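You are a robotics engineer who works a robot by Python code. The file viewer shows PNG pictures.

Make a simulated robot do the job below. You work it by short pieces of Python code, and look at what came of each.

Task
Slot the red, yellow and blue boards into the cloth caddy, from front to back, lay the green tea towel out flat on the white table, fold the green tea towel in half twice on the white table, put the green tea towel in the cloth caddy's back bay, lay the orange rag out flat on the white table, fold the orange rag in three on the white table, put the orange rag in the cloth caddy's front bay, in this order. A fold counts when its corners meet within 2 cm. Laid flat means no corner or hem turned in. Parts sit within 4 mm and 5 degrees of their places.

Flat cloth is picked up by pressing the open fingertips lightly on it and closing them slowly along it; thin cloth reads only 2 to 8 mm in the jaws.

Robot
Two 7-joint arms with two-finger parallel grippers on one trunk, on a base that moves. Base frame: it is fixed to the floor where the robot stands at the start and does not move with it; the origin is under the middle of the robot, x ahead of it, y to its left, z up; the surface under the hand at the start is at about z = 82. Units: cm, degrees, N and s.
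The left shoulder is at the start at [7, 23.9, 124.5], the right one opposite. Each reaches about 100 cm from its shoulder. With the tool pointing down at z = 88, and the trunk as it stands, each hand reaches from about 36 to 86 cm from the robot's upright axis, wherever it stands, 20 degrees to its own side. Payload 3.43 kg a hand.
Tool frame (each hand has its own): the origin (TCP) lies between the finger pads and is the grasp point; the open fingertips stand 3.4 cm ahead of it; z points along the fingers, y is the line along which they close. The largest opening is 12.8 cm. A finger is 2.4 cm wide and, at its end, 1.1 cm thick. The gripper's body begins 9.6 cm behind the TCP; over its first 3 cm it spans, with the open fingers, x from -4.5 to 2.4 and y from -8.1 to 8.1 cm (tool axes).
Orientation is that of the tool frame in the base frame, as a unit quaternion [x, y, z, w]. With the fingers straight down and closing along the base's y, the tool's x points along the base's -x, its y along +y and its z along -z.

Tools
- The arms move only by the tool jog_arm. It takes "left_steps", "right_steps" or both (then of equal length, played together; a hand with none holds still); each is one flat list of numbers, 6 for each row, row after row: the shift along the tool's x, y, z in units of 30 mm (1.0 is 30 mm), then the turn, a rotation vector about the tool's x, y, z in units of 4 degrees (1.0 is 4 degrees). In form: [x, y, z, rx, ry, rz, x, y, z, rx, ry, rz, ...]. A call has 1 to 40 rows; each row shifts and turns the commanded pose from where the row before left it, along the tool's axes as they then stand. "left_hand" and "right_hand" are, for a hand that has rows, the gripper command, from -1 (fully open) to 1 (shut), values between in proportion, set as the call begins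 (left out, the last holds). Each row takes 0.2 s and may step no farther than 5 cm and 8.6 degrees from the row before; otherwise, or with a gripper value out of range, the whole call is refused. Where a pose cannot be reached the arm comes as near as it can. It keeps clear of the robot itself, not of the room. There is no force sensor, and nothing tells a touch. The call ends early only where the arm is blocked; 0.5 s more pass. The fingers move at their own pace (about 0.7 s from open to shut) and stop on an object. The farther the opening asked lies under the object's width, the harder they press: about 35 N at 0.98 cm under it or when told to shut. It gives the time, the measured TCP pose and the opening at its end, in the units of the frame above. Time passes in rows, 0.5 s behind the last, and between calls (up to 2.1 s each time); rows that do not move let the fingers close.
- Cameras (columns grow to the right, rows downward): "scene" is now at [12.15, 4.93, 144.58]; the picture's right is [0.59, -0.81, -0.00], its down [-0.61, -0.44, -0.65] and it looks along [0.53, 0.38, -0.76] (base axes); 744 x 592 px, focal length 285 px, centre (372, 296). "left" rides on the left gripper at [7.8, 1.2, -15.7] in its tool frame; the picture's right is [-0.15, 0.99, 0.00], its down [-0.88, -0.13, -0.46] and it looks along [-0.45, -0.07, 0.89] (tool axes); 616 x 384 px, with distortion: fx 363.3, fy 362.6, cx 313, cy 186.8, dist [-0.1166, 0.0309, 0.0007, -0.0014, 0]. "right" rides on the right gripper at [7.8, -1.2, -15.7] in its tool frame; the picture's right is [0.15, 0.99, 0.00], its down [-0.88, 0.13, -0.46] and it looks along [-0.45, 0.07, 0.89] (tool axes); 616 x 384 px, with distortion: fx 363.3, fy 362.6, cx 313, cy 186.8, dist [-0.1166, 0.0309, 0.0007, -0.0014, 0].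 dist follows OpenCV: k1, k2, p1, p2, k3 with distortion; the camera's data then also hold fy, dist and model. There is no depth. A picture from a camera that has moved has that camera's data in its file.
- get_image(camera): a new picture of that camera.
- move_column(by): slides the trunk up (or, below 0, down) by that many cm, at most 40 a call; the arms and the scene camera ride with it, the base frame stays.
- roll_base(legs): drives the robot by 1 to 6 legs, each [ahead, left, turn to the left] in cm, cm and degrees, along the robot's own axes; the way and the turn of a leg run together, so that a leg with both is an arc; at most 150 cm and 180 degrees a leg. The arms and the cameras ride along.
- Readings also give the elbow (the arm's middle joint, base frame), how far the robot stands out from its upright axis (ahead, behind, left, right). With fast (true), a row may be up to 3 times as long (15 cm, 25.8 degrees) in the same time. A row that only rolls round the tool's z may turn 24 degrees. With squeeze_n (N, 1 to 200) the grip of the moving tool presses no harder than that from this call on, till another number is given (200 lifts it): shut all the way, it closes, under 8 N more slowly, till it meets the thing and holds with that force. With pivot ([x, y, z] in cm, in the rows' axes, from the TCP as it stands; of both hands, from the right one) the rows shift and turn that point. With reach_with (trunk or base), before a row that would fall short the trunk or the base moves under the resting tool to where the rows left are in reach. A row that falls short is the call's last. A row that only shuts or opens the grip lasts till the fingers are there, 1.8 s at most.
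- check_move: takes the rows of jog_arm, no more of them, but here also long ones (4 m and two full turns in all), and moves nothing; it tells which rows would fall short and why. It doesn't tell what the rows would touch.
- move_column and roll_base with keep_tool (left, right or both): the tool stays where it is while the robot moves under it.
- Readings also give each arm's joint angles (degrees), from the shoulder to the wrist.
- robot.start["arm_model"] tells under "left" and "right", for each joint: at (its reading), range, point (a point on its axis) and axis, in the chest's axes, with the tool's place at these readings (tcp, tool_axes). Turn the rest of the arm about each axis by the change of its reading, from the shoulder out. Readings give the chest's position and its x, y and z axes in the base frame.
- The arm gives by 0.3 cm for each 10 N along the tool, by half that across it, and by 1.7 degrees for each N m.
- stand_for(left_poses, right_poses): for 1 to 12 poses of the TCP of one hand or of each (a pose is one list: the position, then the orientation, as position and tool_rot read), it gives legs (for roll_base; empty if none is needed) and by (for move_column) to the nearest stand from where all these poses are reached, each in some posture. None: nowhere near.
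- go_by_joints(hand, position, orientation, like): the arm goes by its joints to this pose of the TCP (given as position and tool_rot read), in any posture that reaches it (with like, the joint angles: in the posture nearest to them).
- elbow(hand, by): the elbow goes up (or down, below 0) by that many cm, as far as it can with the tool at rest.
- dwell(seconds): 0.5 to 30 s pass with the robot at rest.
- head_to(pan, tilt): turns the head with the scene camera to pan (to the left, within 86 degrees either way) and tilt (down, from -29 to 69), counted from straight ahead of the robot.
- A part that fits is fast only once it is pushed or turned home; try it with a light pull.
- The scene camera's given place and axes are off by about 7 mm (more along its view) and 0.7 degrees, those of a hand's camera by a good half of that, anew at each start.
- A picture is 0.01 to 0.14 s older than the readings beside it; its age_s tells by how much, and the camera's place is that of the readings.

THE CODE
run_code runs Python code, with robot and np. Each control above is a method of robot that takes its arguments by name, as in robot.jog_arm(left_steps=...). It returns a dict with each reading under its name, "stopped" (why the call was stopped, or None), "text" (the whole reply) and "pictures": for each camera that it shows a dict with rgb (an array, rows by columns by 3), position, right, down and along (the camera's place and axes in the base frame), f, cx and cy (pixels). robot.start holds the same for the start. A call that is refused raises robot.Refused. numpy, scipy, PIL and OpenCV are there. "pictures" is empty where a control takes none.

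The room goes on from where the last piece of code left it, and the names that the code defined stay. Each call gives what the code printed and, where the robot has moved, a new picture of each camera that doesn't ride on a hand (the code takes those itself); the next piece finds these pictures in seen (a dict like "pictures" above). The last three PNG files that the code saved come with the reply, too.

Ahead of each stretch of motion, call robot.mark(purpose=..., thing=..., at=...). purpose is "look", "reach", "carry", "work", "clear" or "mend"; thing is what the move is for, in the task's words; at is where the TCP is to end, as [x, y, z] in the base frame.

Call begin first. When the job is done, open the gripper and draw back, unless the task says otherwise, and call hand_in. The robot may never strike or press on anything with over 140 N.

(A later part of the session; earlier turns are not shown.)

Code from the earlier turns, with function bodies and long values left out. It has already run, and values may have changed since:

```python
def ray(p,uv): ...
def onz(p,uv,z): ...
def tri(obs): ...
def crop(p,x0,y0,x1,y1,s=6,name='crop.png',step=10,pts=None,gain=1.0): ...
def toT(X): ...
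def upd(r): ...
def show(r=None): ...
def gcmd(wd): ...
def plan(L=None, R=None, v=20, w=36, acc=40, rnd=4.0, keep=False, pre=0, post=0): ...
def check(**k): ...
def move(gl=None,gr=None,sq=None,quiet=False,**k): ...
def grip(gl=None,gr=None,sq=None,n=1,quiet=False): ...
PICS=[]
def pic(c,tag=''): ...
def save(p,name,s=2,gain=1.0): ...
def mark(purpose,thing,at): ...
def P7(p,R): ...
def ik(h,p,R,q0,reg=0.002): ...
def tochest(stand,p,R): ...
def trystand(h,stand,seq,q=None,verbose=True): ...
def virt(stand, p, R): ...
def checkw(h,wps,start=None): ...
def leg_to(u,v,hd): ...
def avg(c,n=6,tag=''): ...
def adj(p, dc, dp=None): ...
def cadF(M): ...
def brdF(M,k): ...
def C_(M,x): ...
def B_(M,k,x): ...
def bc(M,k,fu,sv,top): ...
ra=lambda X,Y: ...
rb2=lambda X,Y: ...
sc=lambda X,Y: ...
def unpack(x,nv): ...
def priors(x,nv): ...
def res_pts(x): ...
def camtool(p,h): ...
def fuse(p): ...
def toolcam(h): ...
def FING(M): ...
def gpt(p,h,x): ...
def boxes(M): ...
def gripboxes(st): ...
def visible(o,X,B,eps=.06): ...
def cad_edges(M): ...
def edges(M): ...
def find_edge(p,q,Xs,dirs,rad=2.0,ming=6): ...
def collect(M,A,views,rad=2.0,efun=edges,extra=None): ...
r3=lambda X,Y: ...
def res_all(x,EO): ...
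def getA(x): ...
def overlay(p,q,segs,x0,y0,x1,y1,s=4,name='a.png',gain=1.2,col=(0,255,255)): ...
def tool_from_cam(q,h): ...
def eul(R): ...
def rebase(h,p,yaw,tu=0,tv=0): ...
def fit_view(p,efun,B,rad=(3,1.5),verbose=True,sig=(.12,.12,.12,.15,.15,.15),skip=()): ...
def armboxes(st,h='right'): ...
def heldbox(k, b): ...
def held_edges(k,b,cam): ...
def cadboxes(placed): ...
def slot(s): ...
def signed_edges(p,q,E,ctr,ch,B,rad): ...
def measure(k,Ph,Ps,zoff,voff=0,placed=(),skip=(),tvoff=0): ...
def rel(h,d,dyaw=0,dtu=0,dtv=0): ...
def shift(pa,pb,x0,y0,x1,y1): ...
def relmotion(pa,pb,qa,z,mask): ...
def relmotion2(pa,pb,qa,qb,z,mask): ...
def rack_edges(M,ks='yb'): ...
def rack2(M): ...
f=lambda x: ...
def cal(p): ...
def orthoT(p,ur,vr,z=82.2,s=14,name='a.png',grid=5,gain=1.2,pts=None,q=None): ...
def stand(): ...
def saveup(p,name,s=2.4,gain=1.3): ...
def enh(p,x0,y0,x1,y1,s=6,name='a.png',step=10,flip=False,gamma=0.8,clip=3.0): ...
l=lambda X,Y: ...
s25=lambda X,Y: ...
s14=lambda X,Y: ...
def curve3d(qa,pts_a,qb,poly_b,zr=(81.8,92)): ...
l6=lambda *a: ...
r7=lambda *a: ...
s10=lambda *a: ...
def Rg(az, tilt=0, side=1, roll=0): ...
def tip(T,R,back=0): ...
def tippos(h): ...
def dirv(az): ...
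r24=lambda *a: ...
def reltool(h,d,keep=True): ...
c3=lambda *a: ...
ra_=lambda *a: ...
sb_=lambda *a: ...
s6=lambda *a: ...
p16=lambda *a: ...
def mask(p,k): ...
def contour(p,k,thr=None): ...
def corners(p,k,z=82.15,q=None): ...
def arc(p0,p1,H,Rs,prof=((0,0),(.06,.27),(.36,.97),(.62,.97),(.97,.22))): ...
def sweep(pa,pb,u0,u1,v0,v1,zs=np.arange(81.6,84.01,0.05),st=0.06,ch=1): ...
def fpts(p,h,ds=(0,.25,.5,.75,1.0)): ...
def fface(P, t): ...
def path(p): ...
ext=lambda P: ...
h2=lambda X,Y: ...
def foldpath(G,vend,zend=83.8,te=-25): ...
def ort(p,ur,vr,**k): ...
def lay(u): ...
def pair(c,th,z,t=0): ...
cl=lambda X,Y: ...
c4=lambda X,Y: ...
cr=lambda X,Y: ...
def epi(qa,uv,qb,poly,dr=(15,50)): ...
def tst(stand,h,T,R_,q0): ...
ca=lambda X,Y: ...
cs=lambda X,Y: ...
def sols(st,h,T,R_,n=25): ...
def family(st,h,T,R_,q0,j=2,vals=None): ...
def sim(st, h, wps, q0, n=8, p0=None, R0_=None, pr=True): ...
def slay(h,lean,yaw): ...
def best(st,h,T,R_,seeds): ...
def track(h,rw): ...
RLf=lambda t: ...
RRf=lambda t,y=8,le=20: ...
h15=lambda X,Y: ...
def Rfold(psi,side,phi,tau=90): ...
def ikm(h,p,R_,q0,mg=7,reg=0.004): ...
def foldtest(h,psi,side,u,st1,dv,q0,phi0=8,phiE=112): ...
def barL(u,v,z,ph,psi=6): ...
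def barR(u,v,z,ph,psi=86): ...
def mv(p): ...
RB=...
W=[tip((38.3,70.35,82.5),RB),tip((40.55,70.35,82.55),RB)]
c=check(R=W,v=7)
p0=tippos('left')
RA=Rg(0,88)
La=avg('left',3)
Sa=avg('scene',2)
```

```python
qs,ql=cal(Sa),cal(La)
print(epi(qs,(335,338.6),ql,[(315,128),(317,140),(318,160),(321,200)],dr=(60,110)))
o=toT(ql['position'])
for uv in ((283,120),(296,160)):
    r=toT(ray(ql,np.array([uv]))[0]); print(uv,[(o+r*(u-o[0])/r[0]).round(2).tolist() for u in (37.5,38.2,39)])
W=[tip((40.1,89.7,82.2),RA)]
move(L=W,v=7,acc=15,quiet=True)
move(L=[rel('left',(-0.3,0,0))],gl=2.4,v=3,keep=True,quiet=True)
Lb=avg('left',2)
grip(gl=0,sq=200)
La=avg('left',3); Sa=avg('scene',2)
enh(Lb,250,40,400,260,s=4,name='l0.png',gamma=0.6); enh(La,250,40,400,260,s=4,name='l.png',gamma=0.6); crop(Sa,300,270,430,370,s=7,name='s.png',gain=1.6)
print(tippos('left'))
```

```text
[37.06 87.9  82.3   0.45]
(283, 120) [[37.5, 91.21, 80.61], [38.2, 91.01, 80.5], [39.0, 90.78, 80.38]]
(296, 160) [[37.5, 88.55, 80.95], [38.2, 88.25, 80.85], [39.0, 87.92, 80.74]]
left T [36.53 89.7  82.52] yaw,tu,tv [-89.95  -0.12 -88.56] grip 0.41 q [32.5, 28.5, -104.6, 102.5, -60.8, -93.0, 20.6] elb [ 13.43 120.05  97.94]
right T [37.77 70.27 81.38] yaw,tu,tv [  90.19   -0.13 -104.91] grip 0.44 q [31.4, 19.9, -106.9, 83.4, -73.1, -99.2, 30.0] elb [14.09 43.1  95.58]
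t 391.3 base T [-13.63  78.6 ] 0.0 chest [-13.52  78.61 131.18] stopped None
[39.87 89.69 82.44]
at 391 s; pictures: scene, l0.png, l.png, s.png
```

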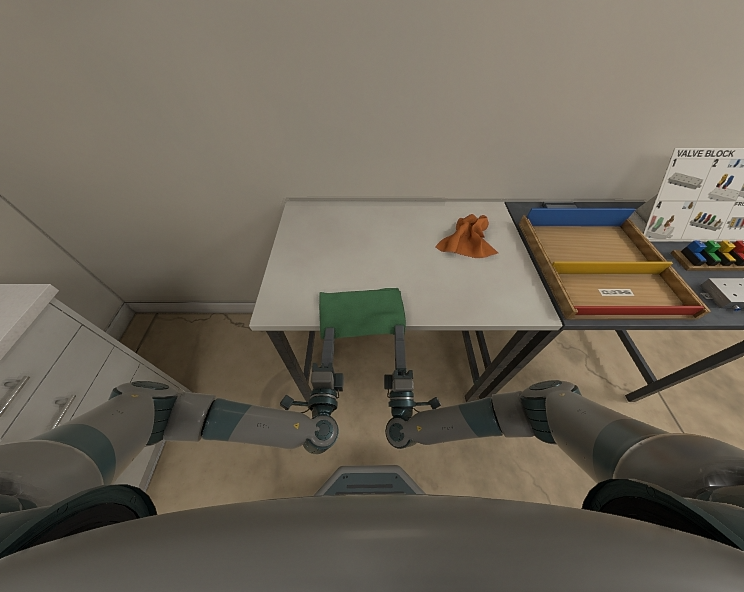

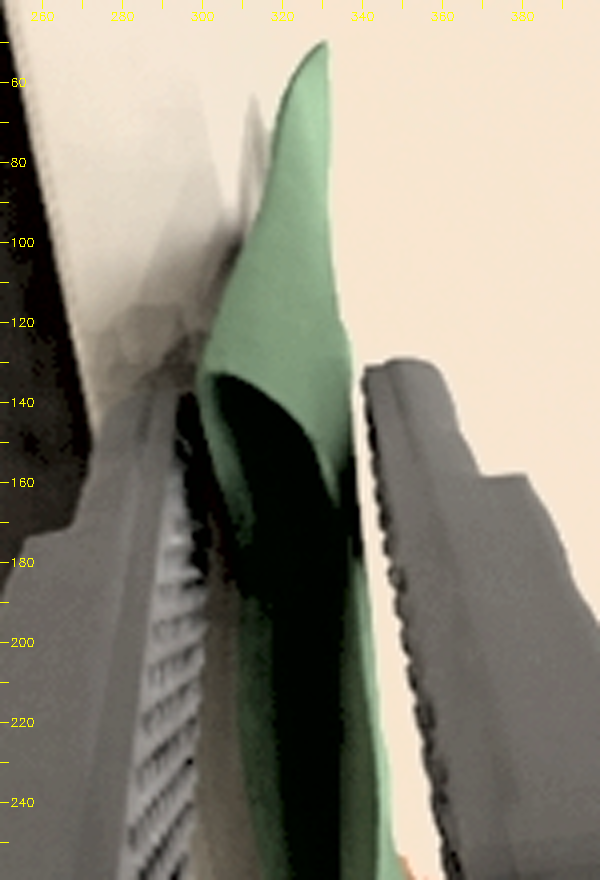

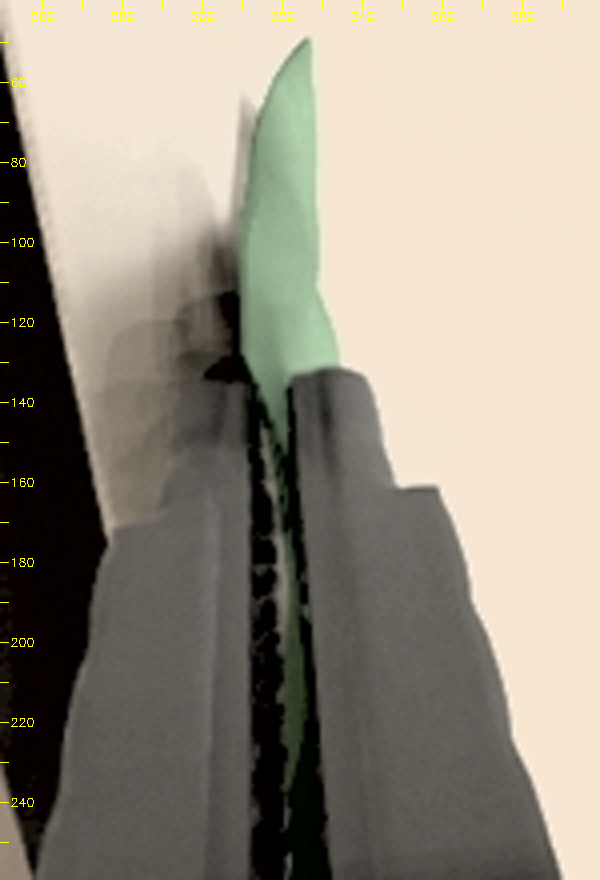

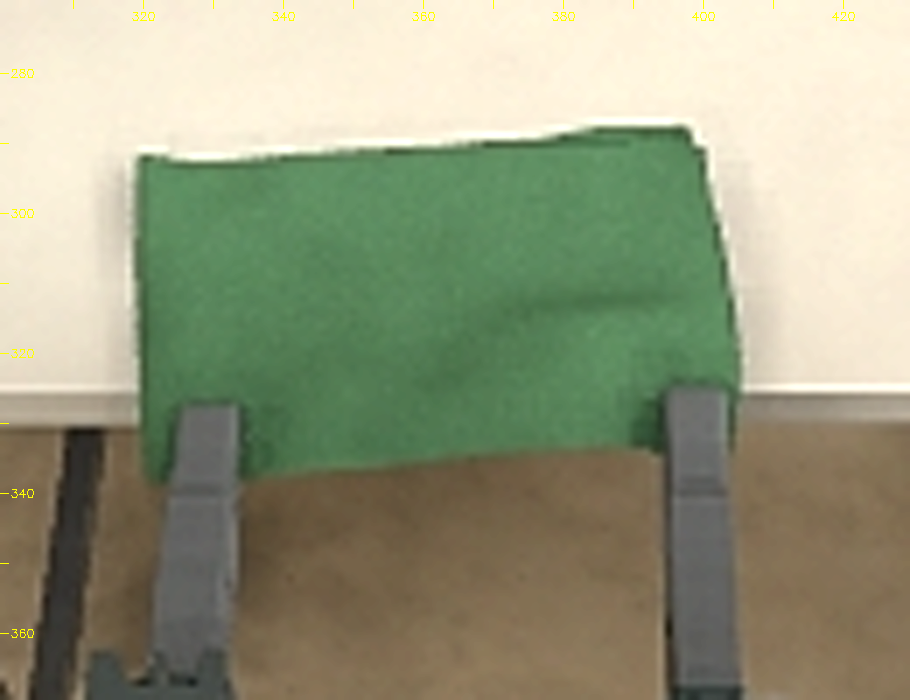

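```python
mark('carry','folded green tea towel',(66,11.5,87))
pth=[((41.6,86.5),82),((45.5,95),60),((50,105),35)]
WL=[tip((u-(0.5 if i==0 else 0),89.75,z),Rg(0,t)) for i,((u,z),t) in enumerate(pth)]
WR=[tip((u+(0.2 if i==0 else 0),70.25,z),Rg(0,t+(6 if i==0 else 0),-1)) for i,((u,z),t) in enumerate(pth)]
c=check(L=WL,R=WR,v=14)
if 'short' not in c['text']:
    move(L=WL,R=WR,v=14,acc=25)
    La=avg('left',2); Ra=avg('right',2); Sa=avg('scene',2)
    save(La,'l.png',1.5,1.2); save(Ra,'r.png',1.5,1.2); crop(Sa,290,210,450,320,s=7,name='s.png',gain=1.6)
```

```text
13 rows: every row is in reach
left T [ 48.25  89.77 107.32] yaw,tu,tv [-89.79   0.1  -34.68] grip 0.42 q [66.5, 30.1, -67.7, 122.4, 41.6, -103.2, -13.8] elb [ 29.22 121.31 116.78]
right T [ 48.28  70.58 107.84] yaw,tu,tv [ 90.35  -0.06 -35.  ] grip 0.45 q [67.5, 26.3, -68.8, 121.2, 40.9, -105.1, -12.3] elb [ 30.78  38.71 117.03]
t 394.8 base T [-13.63  78.6 ] 0.0 chest [-13.23  78.6  131.16] stopped None
at 396 s; pictures: scene, l.png, r.png, s.png
```

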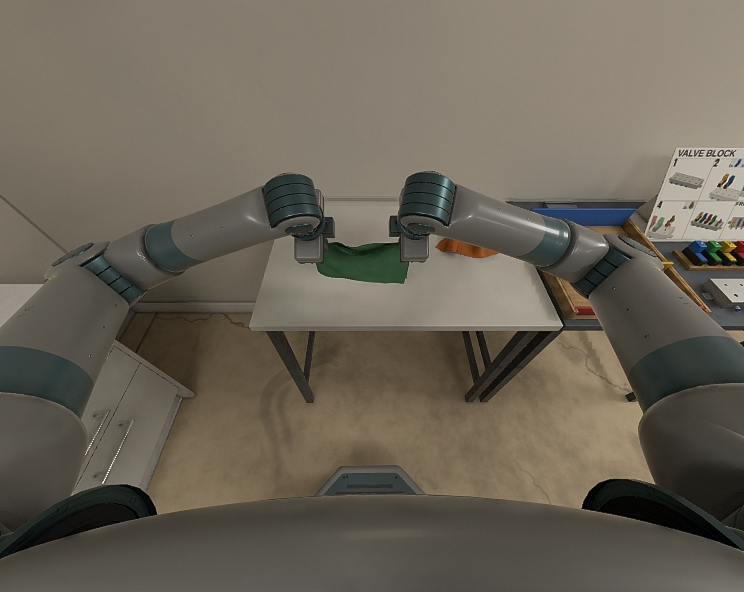

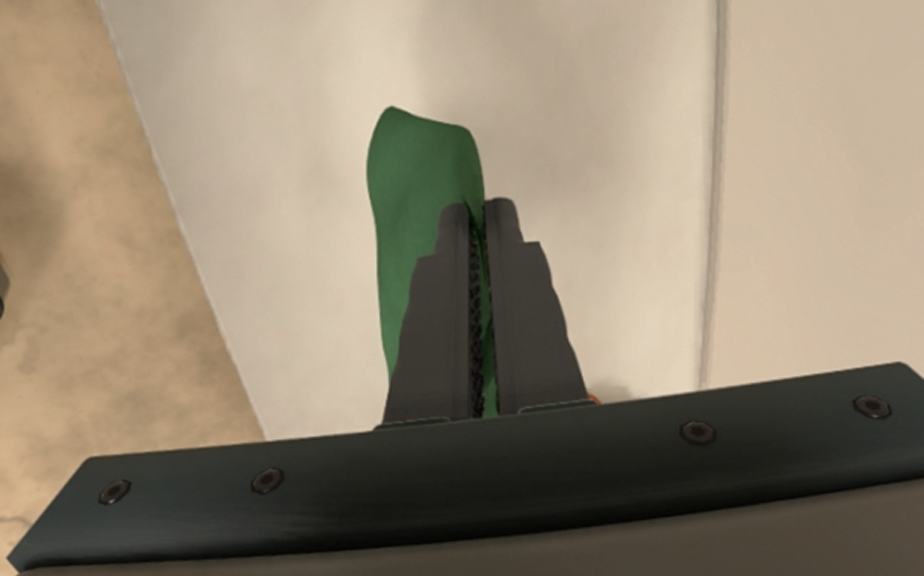

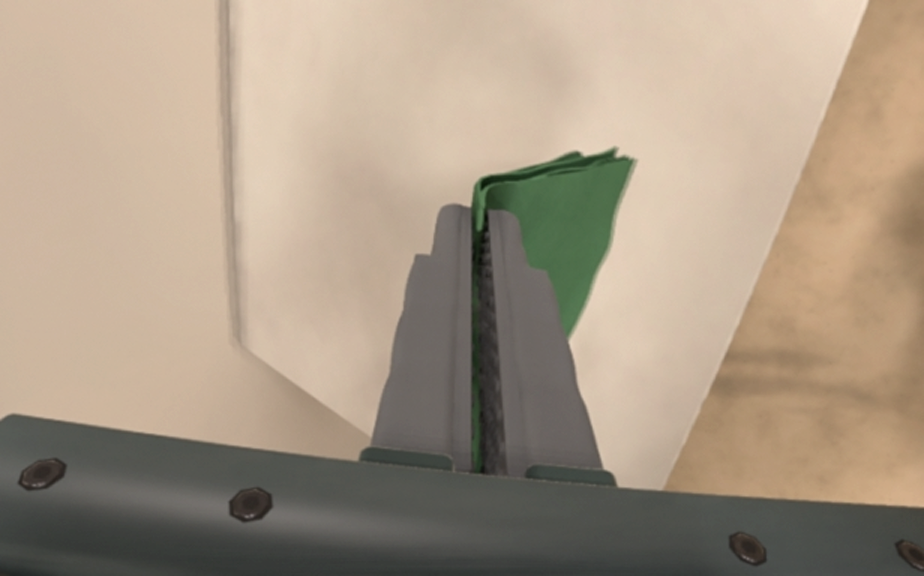

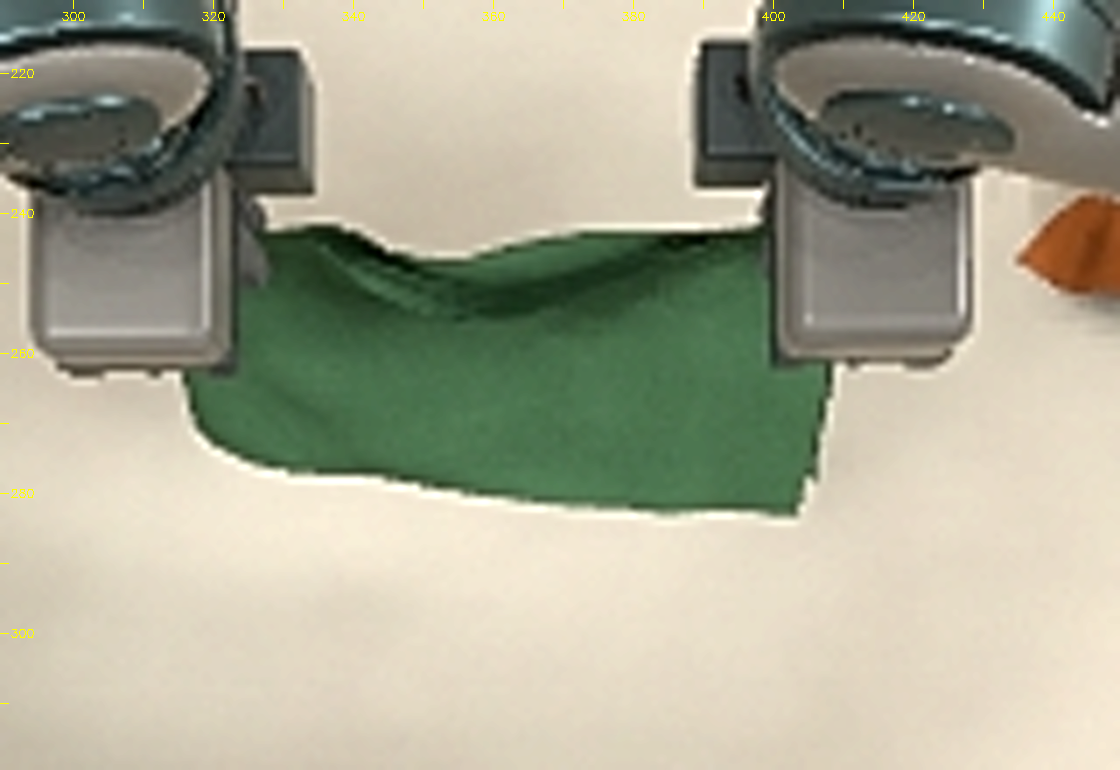

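```python
upd(robot.roll_base(legs=[leg_to(1.6,3.6,0.0)])); show()
print(tippos('left'),tippos('right'))
La=avg('left',2); Ra=avg('right',2); Sa=avg('scene',2)
save(La,'l.png',1.5,1.2); save(Ra,'r.png',1.5,1.2)
```

```text
left T [ 63.33  14.75 107.35] yaw,tu,tv [-90.78  -0.81 -34.71] grip 0.42 q [66.5, 30.1, -67.8, 122.5, 41.6, -103.1, -13.8] elb [ 44.8   46.64 116.77]
right T [ 62.94  -4.37 107.96] yaw,tu,tv [ 89.4   -0.79 -35.07] grip 0.45 q [67.5, 26.3, -68.8, 121.2, 40.9, -105.2, -12.3] elb [ 44.62 -36.31 117.08]
t 399.8 base T [0.91 5.05] -1.4 chest [  1.71   5.02 131.07] stopped None
[ 65.24  14.7  104.6 ] [ 64.87  -4.41 105.22]
at 401 s; pictures: scene, l.png, r.png
```

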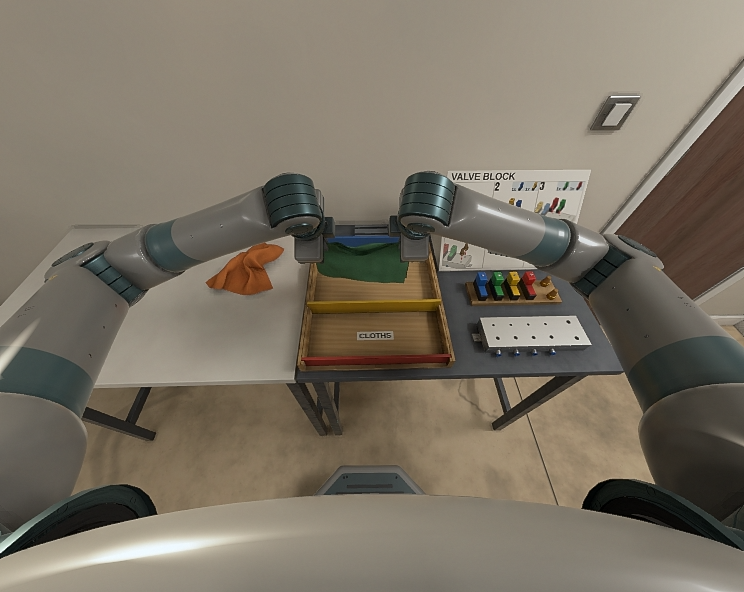

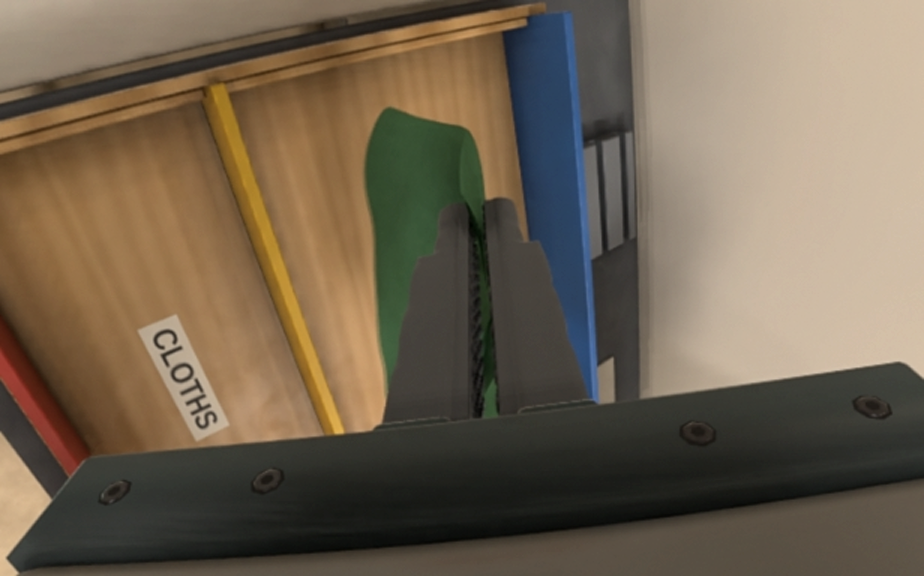

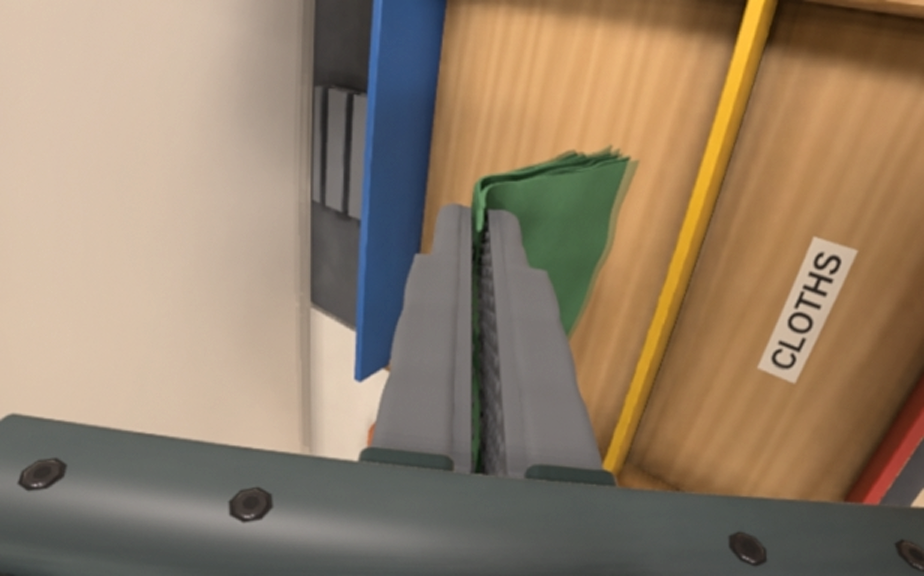

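```python
vl,vr=11.55,-8.2
pth=[((76,102),32),((78,97.6),30),((76.3,95.0),30),((72.6,90.8),30),((69.6,86.6),30),((68.8,84.7),30)]
WL=[tip((u,vl,z),Rg(0,t)) for (u,z),t in pth]; WR=[tip((u,vr,z+0.1),Rg(0,t,-1)) for (u,z),t in pth]
c=check(L=WL,R=WR,v=11)
if 'short' not in c['text']:
    move(L=WL[:2],R=WR[:2],v=12,acc=18,quiet=True)
    La=avg('left',1); Ra=avg('right',1); Sa=avg('scene',1); show()
    save(La,'l.png',1.5,1.2); save(Ra,'r.png',1.5,1.2); crop(Sa,290,200,460,320,s=6,name='s.png',gain=1.6)
```

```text
17 rows: every row is in reach
left T [ 76.35  11.38 100.55] yaw,tu,tv [-90.06   0.06 -30.11] grip 0.42 q [66.7, 20.6, -69.5, 90.6, 40.7, -87.7, -27.3] elb [ 47.19  39.89 115.58]
right T [ 76.36  -8.55 100.73] yaw,tu,tv [ 89.97   0.3  -30.38] grip 0.45 q [66.2, 25.8, -68.5, 92.5, 42.8, -84.5, -31.7] elb [ 44.17 -35.67 115.99]
t 403.6 base T [0.92 5.04] -1.4 chest [  1.63   4.91 131.13] stopped None
at 404 s; pictures: scene, l.png, r.png, s.png
```

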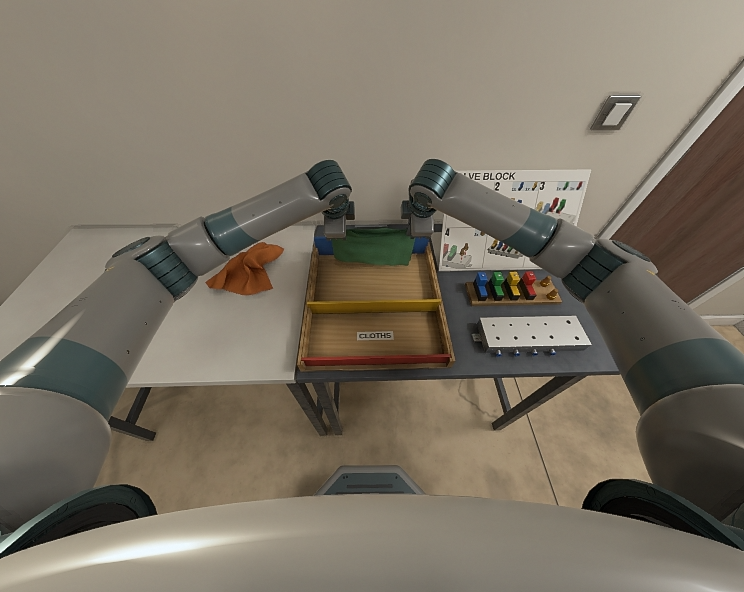

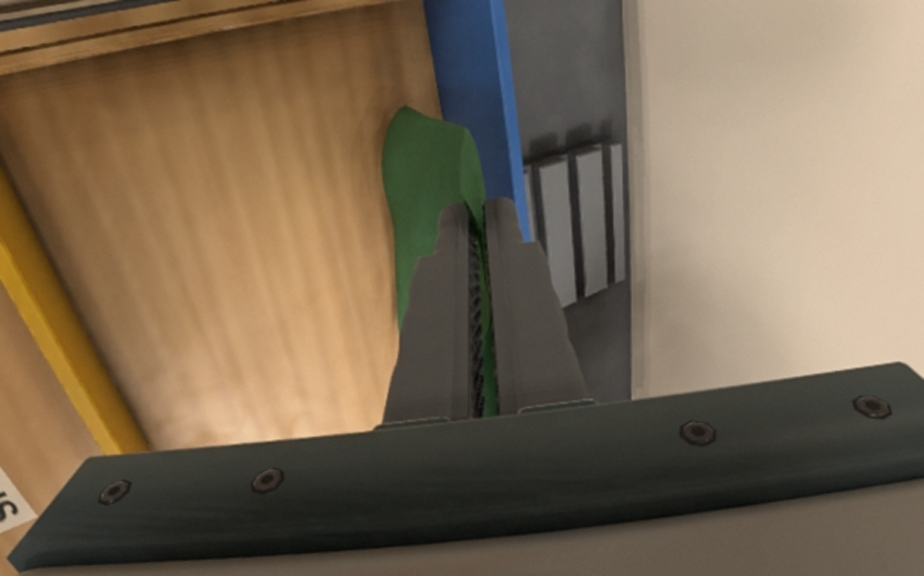

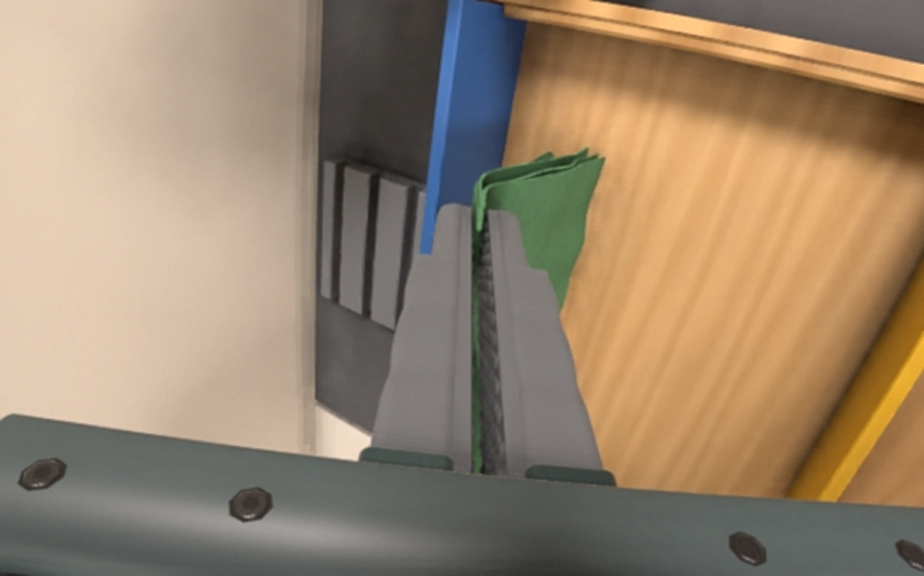

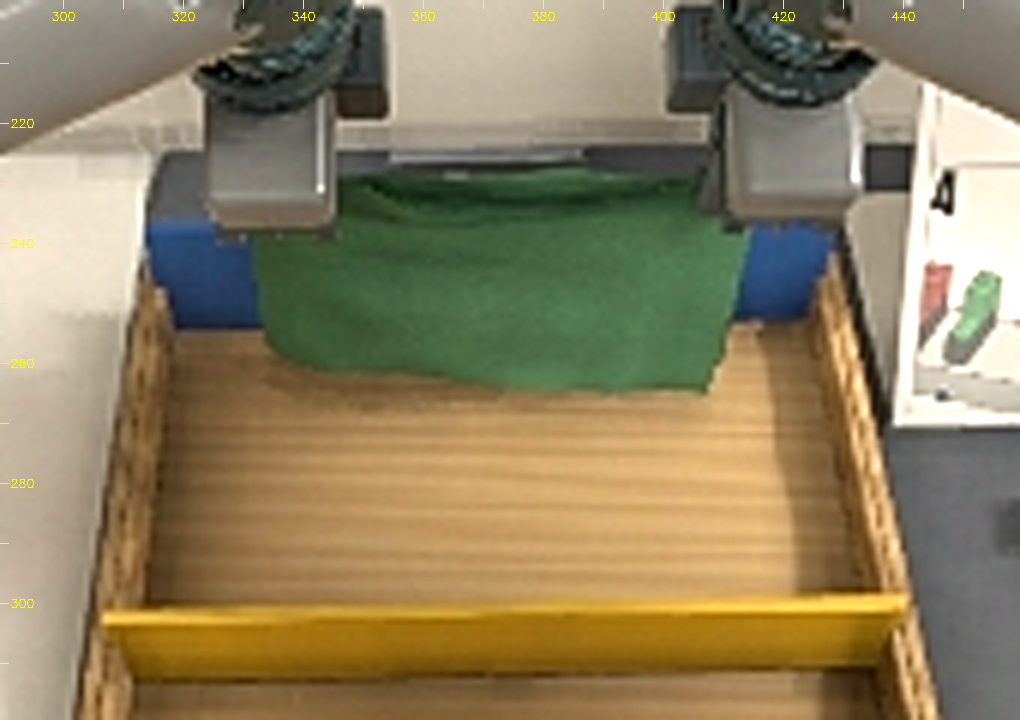

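```python
La=avg('left',2); Ra=avg('right',2); Sa=avg('scene',2)
ql,qr,qs=cal(La),cal(Ra),cal(Sa)
X,e=tri([(qr,h15(604,158)),(qs,(407,264.7))]); print('right corner',toT(X).round(2),e)
for uv in ((334,256),(338,259.5),(345,261)): print(epi(qs,uv,ql,[h15(404,106),h15(388,130),h15(382,165),h15(393,225),h15(398,320)],dr=(60,120)))
o=toT(ql['position']); r=toT(ray(ql,np.array([h15(404,106)]))[0]); print([(o+r*(z-o[2])/r[2]).round(1).tolist() for z in (85,86,87)], tippos('left'))
save(La,'l.png',1.5,1.2); save(Ra,'r.png',1.5,1.2)
```

```text
right corner [77.82 -9.31 84.03] [0.06, 0.06]
[80.27 14.29 86.13  0.07]
[79.79 13.08 84.99  0.07]
[79.12 10.8  84.93  0.22]
[[81.2, 14.5, 85.0], [80.8, 14.6, 86.0], [80.3, 14.8, 87.0]] [78.03 11.38 97.65]
at 405 s; pictures: l.png, r.png
```

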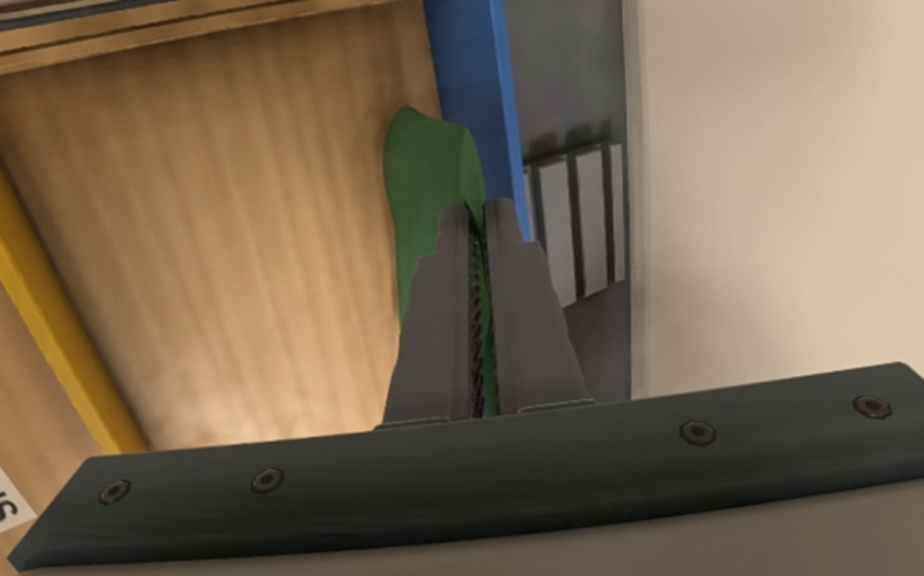

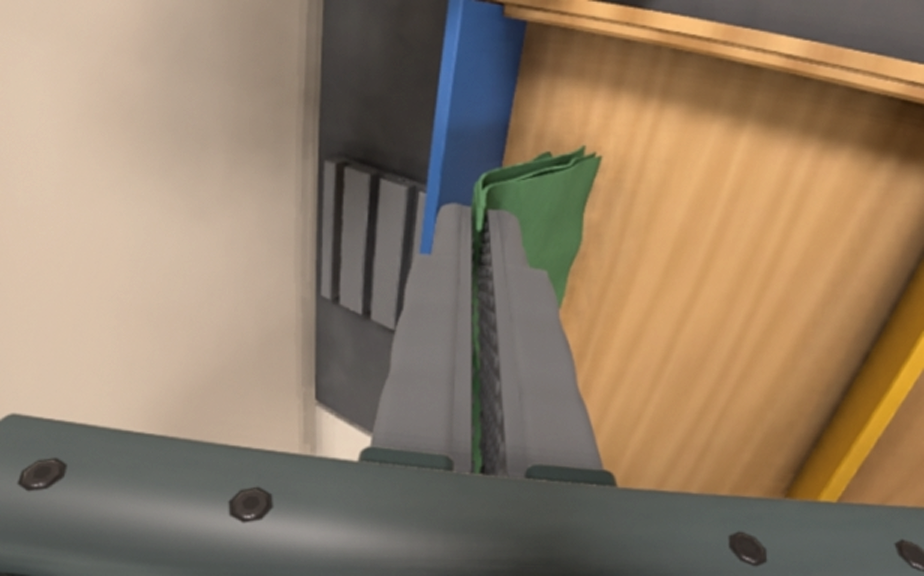

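```python
pl=[((80.6,96.6),30),((80.3,95.3),30),((76.0,93.7),30),((72.2,90.2),30),((69.2,86.6),30),((68.3,84.65),30)]
pr=[((82.3,97.3),30),((82.0,96.1),30),((76.8,94.3),30),((72.4,90.6),30),((69.2,86.8),30),((68.2,84.8),30)]
WL=[tip((u,vl,z),Rg(0,t)) for (u,z),t in pl]; WR=[tip((u,vr,z),Rg(0,t,-1)) for (u,z),t in pr]
c=check(L=WL,R=WR,v=9,rnd=1.0)
if 'short' not in c['text']:
    move(L=WL,R=WR,v=9,acc=14,rnd=1.0)
    La=avg('left',2); Ra=avg('right',2); Sa=avg('scene',2)
    save(La,'l.png',1.5,1.2); save(Ra,'r.png',1.5,1.2); crop(Sa,290,220,460,340,s=6,name='s.png',gain=1.6)
    print(tippos('left'),tippos('right'))
```

```text
15 rows: every row is in reach
left T [66.72 11.51 88.06] yaw,tu,tv [-90.25   0.21 -30.72] grip 0.43 q [53.7, 24.5, -75.8, 101.7, 28.0, -85.1, -16.8] elb [ 41.94  42.98 108.04]
right T [66.48 -7.98 87.79] yaw,tu,tv [ 89.61  -0.27 -30.  ] grip 0.47 q [52.9, 29.3, -74.6, 103.4, 29.8, -81.8, -20.6] elb [ 39.14 -38.21 108.11]
t 408.6 base T [0.92 5.05] -1.4 chest [  1.61   4.89 131.15] stopped None
[68.44 11.52 85.18] [68.15 -8.   84.89]
at 409 s; pictures: scene, l.png, r.png, s.png
```

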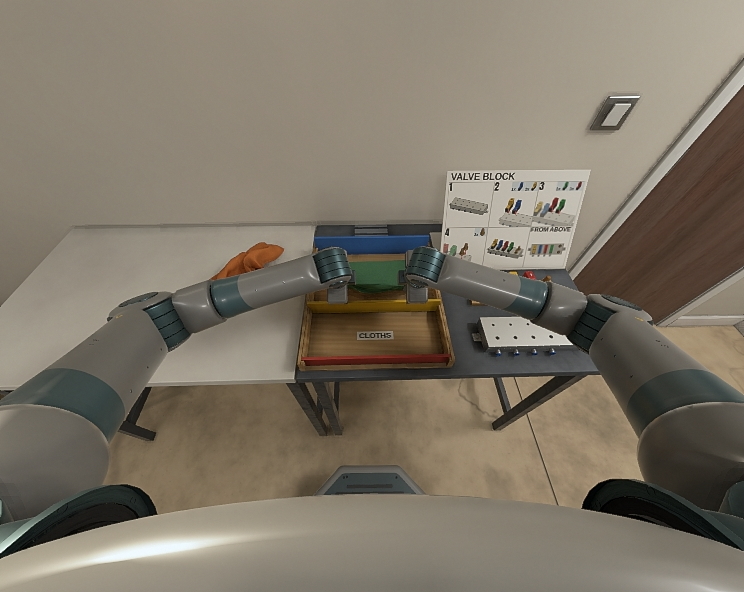

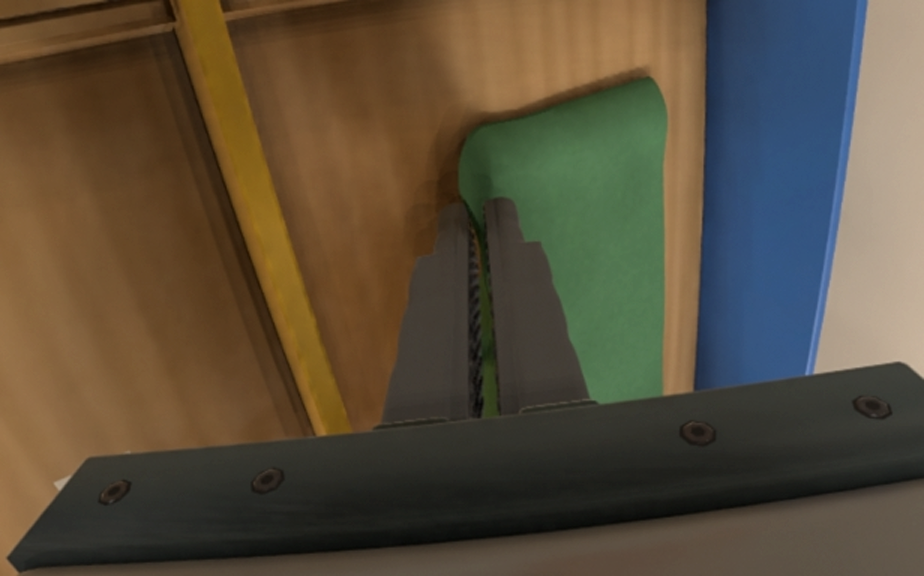

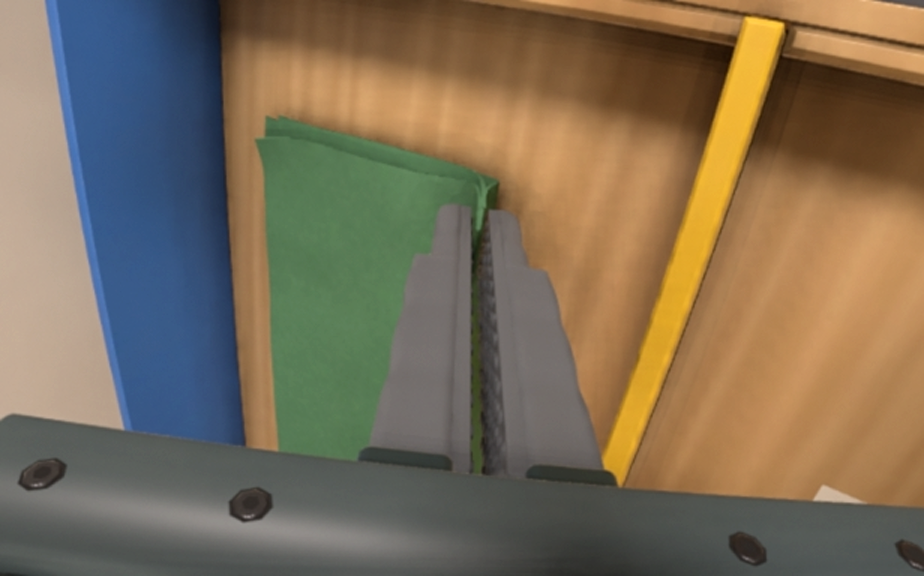

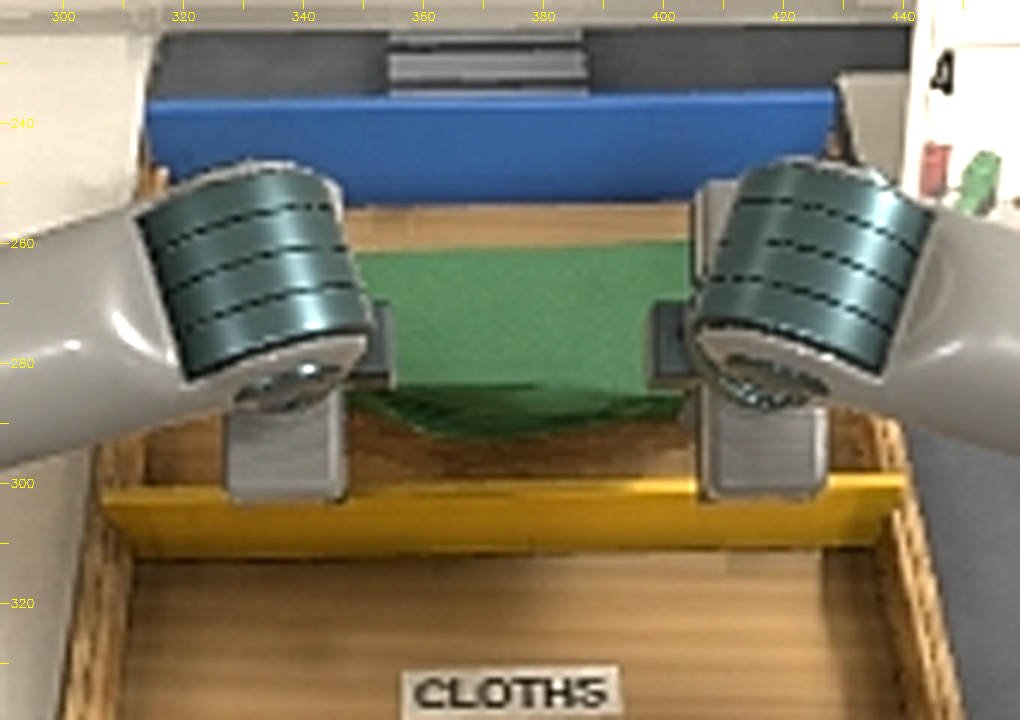

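```python
pth=[((67.6,85.5),30),((66.0,88.2),30),((64.5,97),22)]
WL=[tip((u,vl+(1.5 if i==2 else 0),z),Rg(0,t)) for i,((u,z),t) in enumerate(pth)]; WR=[tip((u,vr,z+0.1),Rg(0,t,-1)) for (u,z),t in pth]
c=check(L=WL,R=WR,v=10)
if 'short' not in c['text']:
    mark('clear','folded green tea towel',(63,13,100))
    move(L=WL,R=WR,gl=3.0,gr=3.0,v=10,acc=14)
    La=avg('left',2); Ra=avg('right',3); Sa=avg('scene',2)
    save(La,'l.png',1.5,1.2); save(Ra,'r.png',2,1.2); crop(Sa,290,220,460,340,s=6,name='s.png',gain=1.6)
```

```text
8 rows: every row is in reach
left T [63.42 13.19 99.71] yaw,tu,tv [-89.99  -0.26 -21.32] grip 2.98 q [61.6, 26.6, -67.4, 111.4, 47.5, -100.8, -17.4] elb [ 44.38  44.45 113.24]
right T [ 63.13  -8.25 100.  ] yaw,tu,tv [ 90.27   0.17 -21.78] grip 3.05 q [62.0, 30.3, -67.4, 112.8, 48.8, -98.3, -20.8] elb [ 41.88 -38.8  114.26]
t 411.3 base T [0.92 5.04] -1.4 chest [  1.6    4.91 131.06] stopped None
at 411 s; pictures: scene, l.png, r.png, s.png
```

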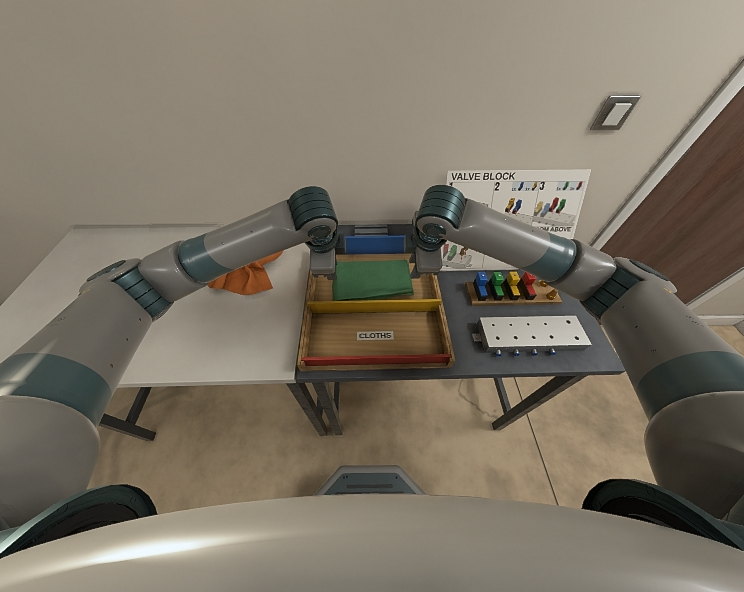

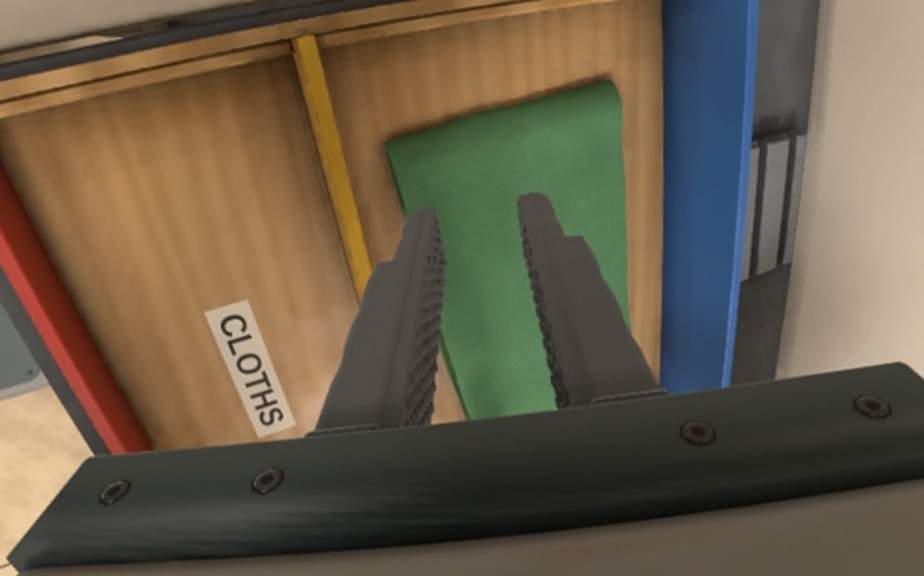

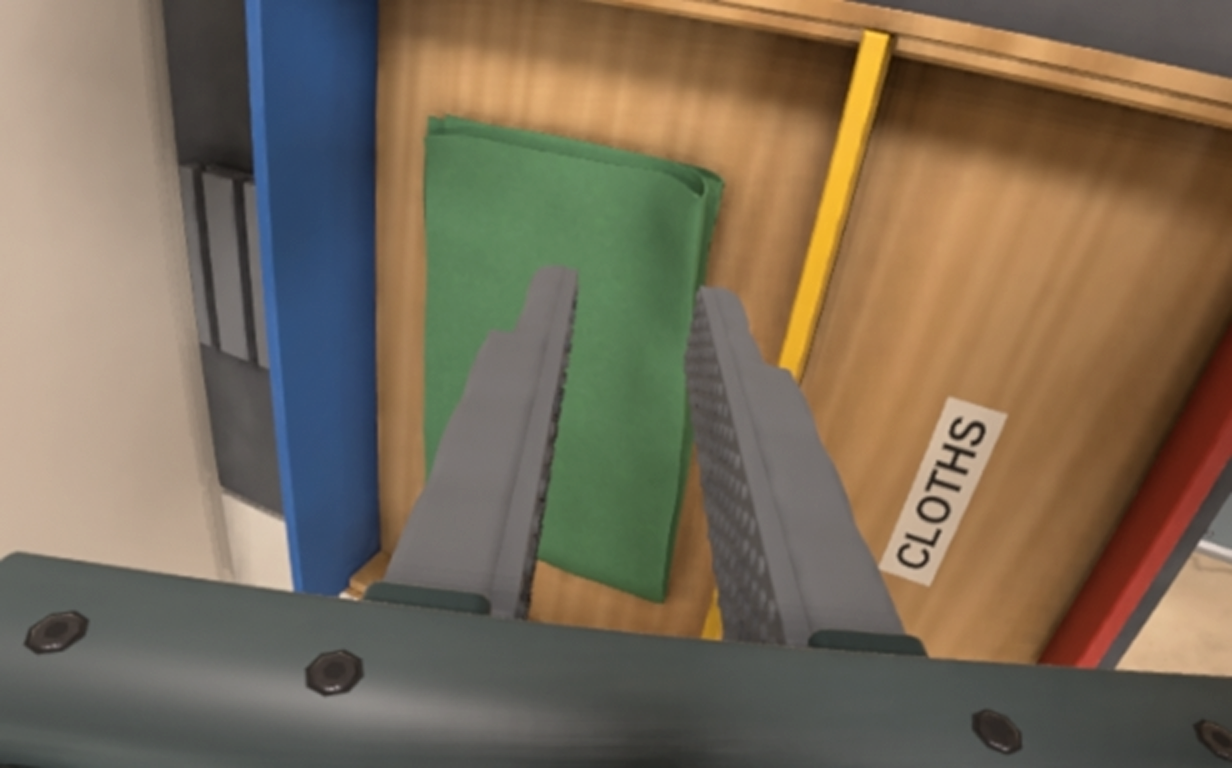

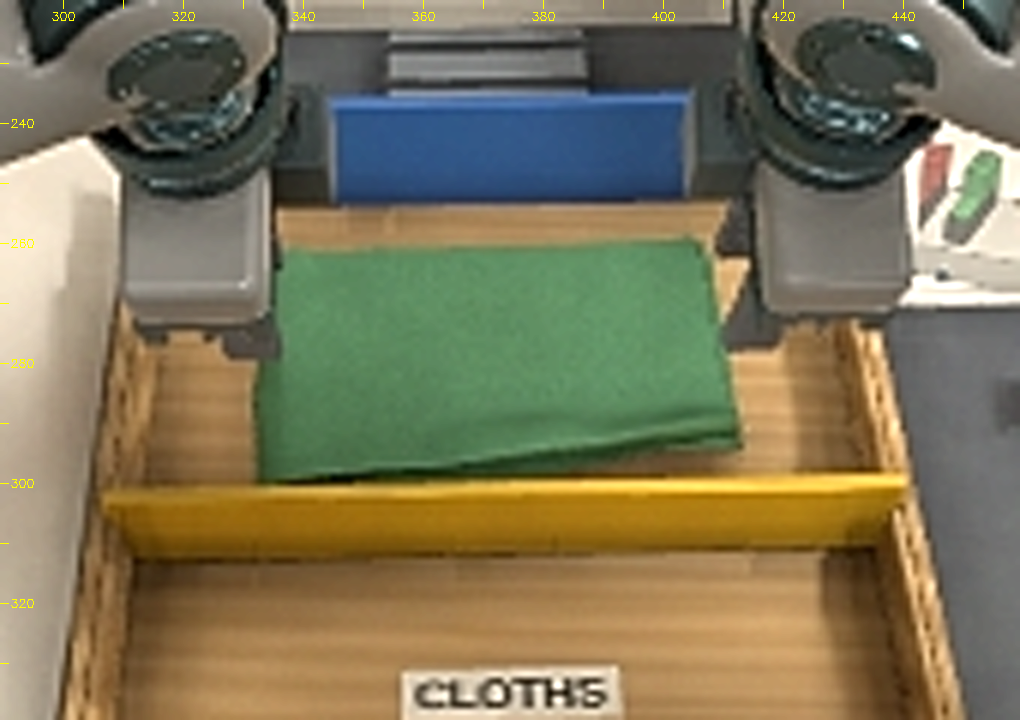

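```python
qr=cal(Ra)
print([toT(x).round(2) for x in onz(qr,[h2(447,116),h2(430,118),h2(426,135),h2(724,181),h2(699,197)],82.9)])
enh(Ra,195,45,255,95,s=12,name='r.png',gamma=0.6)
# earlier pictures of the rag
for p in PICS[-60:]:
    pass
cand=[p for p in PICS if p['cam']=='scene' and mask(p,'o').sum()>1500]
print(len(cand),[ (round(p['state']['t']),int(mask(p,'o').sum())) for p in cand][-25:])
```

```text
[array([80.05, -9.62, 82.9 ]), array([81.04, -9.35, 82.9 ]), array([81.24, -8.48, 82.9 ]), array([65.9 , -9.48, 82.9 ]), array([66.85, -8.54, 82.9 ])]
0 []
at 411 s; pictures: r.png
```

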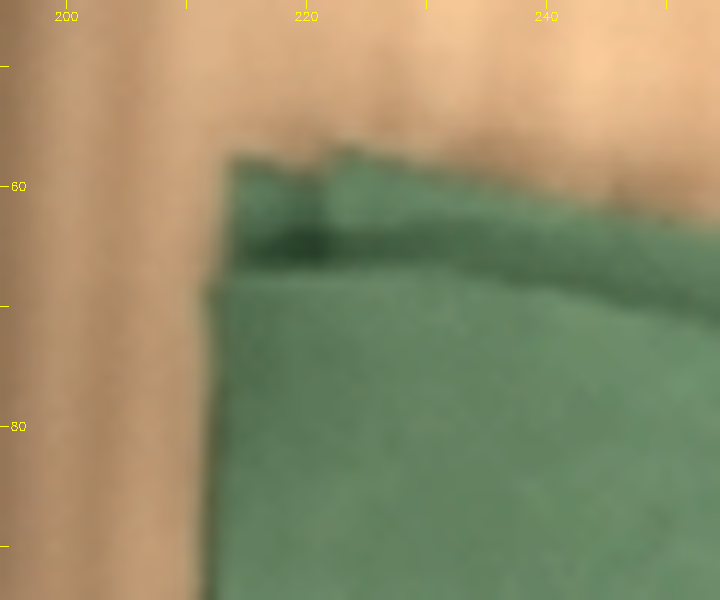

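```python
idx=[(i,p['cam'],round(p['state']['t']),int((mask(p,'o')>0).sum())) for i,p in enumerate(PICS) if p['cam'] in('left','right','scene') and i>len(PICS)-140]
print([x for x in idx if x[3]>(1800 if x[1]=='scene' else 5000)])
```

```text
[(189, 'right', 239, 16304), (190, 'scene', 239, 7557), (191, 'left', 243, 5596), (192, 'right', 243, 10139), (193, 'scene', 243, 7625), (196, 'scene', 245, 10182), (201, 'scene', 252, 10087), (204, 'scene', 253, 8531), (205, 'left', 258, 11077), (207, 'scene', 258, 5650), (209, 'scene', 258, 5643), (210, 'left', 258, 10490), (212, 'scene', 264, 5972), (215, 'scene', 264, 5890), (216, 'scene', 264, 5884), (220, 'scene', 266, 6342), (224, 'scene', 279, 19128), (226, 'scene', 282, 17697), (227, 'left', 282, 6978), (228, 'right', 282, 20945), (229, 'scene', 282, 17856), (230, 'left', 282, 6980), (231, 'scene', 282, 18062), (232, 'left', 282, 6984), (233, 'scene', 293, 17388), (234, 'left', 293, 5421), (235, 'scene', 293, 17462), (236, 'left', 293, 5452), (237, 'left', 295, 7777), (238, 'left', 296, 7735), (239, 'scene', 296, 16710), (240, 'scene', 302, 16136), (243, 'scene', 308, 14793), (244, 'scene', 313, 6452), (247, 'scene', 317, 9231), (248, 'left', 317, 5449), (249, 'right', 317, 15495), (250, 'scene', 321, 10424), (251, 'left', 321, 5723), (253, 'scene', 333, 13918), (254, 'scene', 335, 11190), (257, 'scene', 338, 11466), (261, 'scene', 340, 11593), (264, 'scene', 342, 11557), (266, 'scene', 342, 11640), (268, 'scene', 346, 12581), (269, 'left', 346, 9142), (271, 'scene', 348, 21718), (272, 'left', 348, 18755), (273, 'scene', 351, 18396), (276, 'scene', 354, 20399), (277, 'left', 354, 13347), (278, 'scene', 363, 7230), (281, 'scene', 364, 7302), (283, 'scene', 368, 5270), (286, 'scene', 372, 8263), (288, 'left', 372, 8050), (291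, 'scene', 375, 8718), (295, 'scene', 376, 8762), (297, 'scene', 377, 8850), (298, 'right', 381, 5363), (299, 'scene', 381, 16459), (300, 'right', 384, 5886), (302, 'scene', 384, 16494), (304, 'scene', 386, 16704), (305, 'left', 388, 5047), (306, 'scene', 388, 16846), (309, 'scene', 391, 16867), (312, 'scene', 395, 5703), (313, 'left', 400, 66553), (314, 'right', 400, 81120), (315, 'scene', 400, 32393), (316, 'left', 404, 78595), (317, 'right', 404, 75337), (318, 'scene', 404, 34935), (319, 'left', 404, 78754), (320, 'right', 404, 75515), (321, 'scene', 404, 35175), (322, 'left', 409, 104439), (323, 'right', 409, 106981), (324, 'scene', 409, 32956), (325, 'left', 411, 77473), (326, 'right', 411, 84625), (327, 'scene', 411, 31178)]
at 411 s; pictures: none, as the robot has not moved
```

```python
enh(PICS[272],105,125,240,265,s=7,name='a.png',gamma=0.8)
enh(PICS[277],40,175,235,310,s=6,name='b.png',gamma=0.8)
crop(PICS[271],450,240,540,315,s=11,name='c.png',gain=1.4)
```

```text
at 411 s; pictures: a.png, b.png, c.png
```

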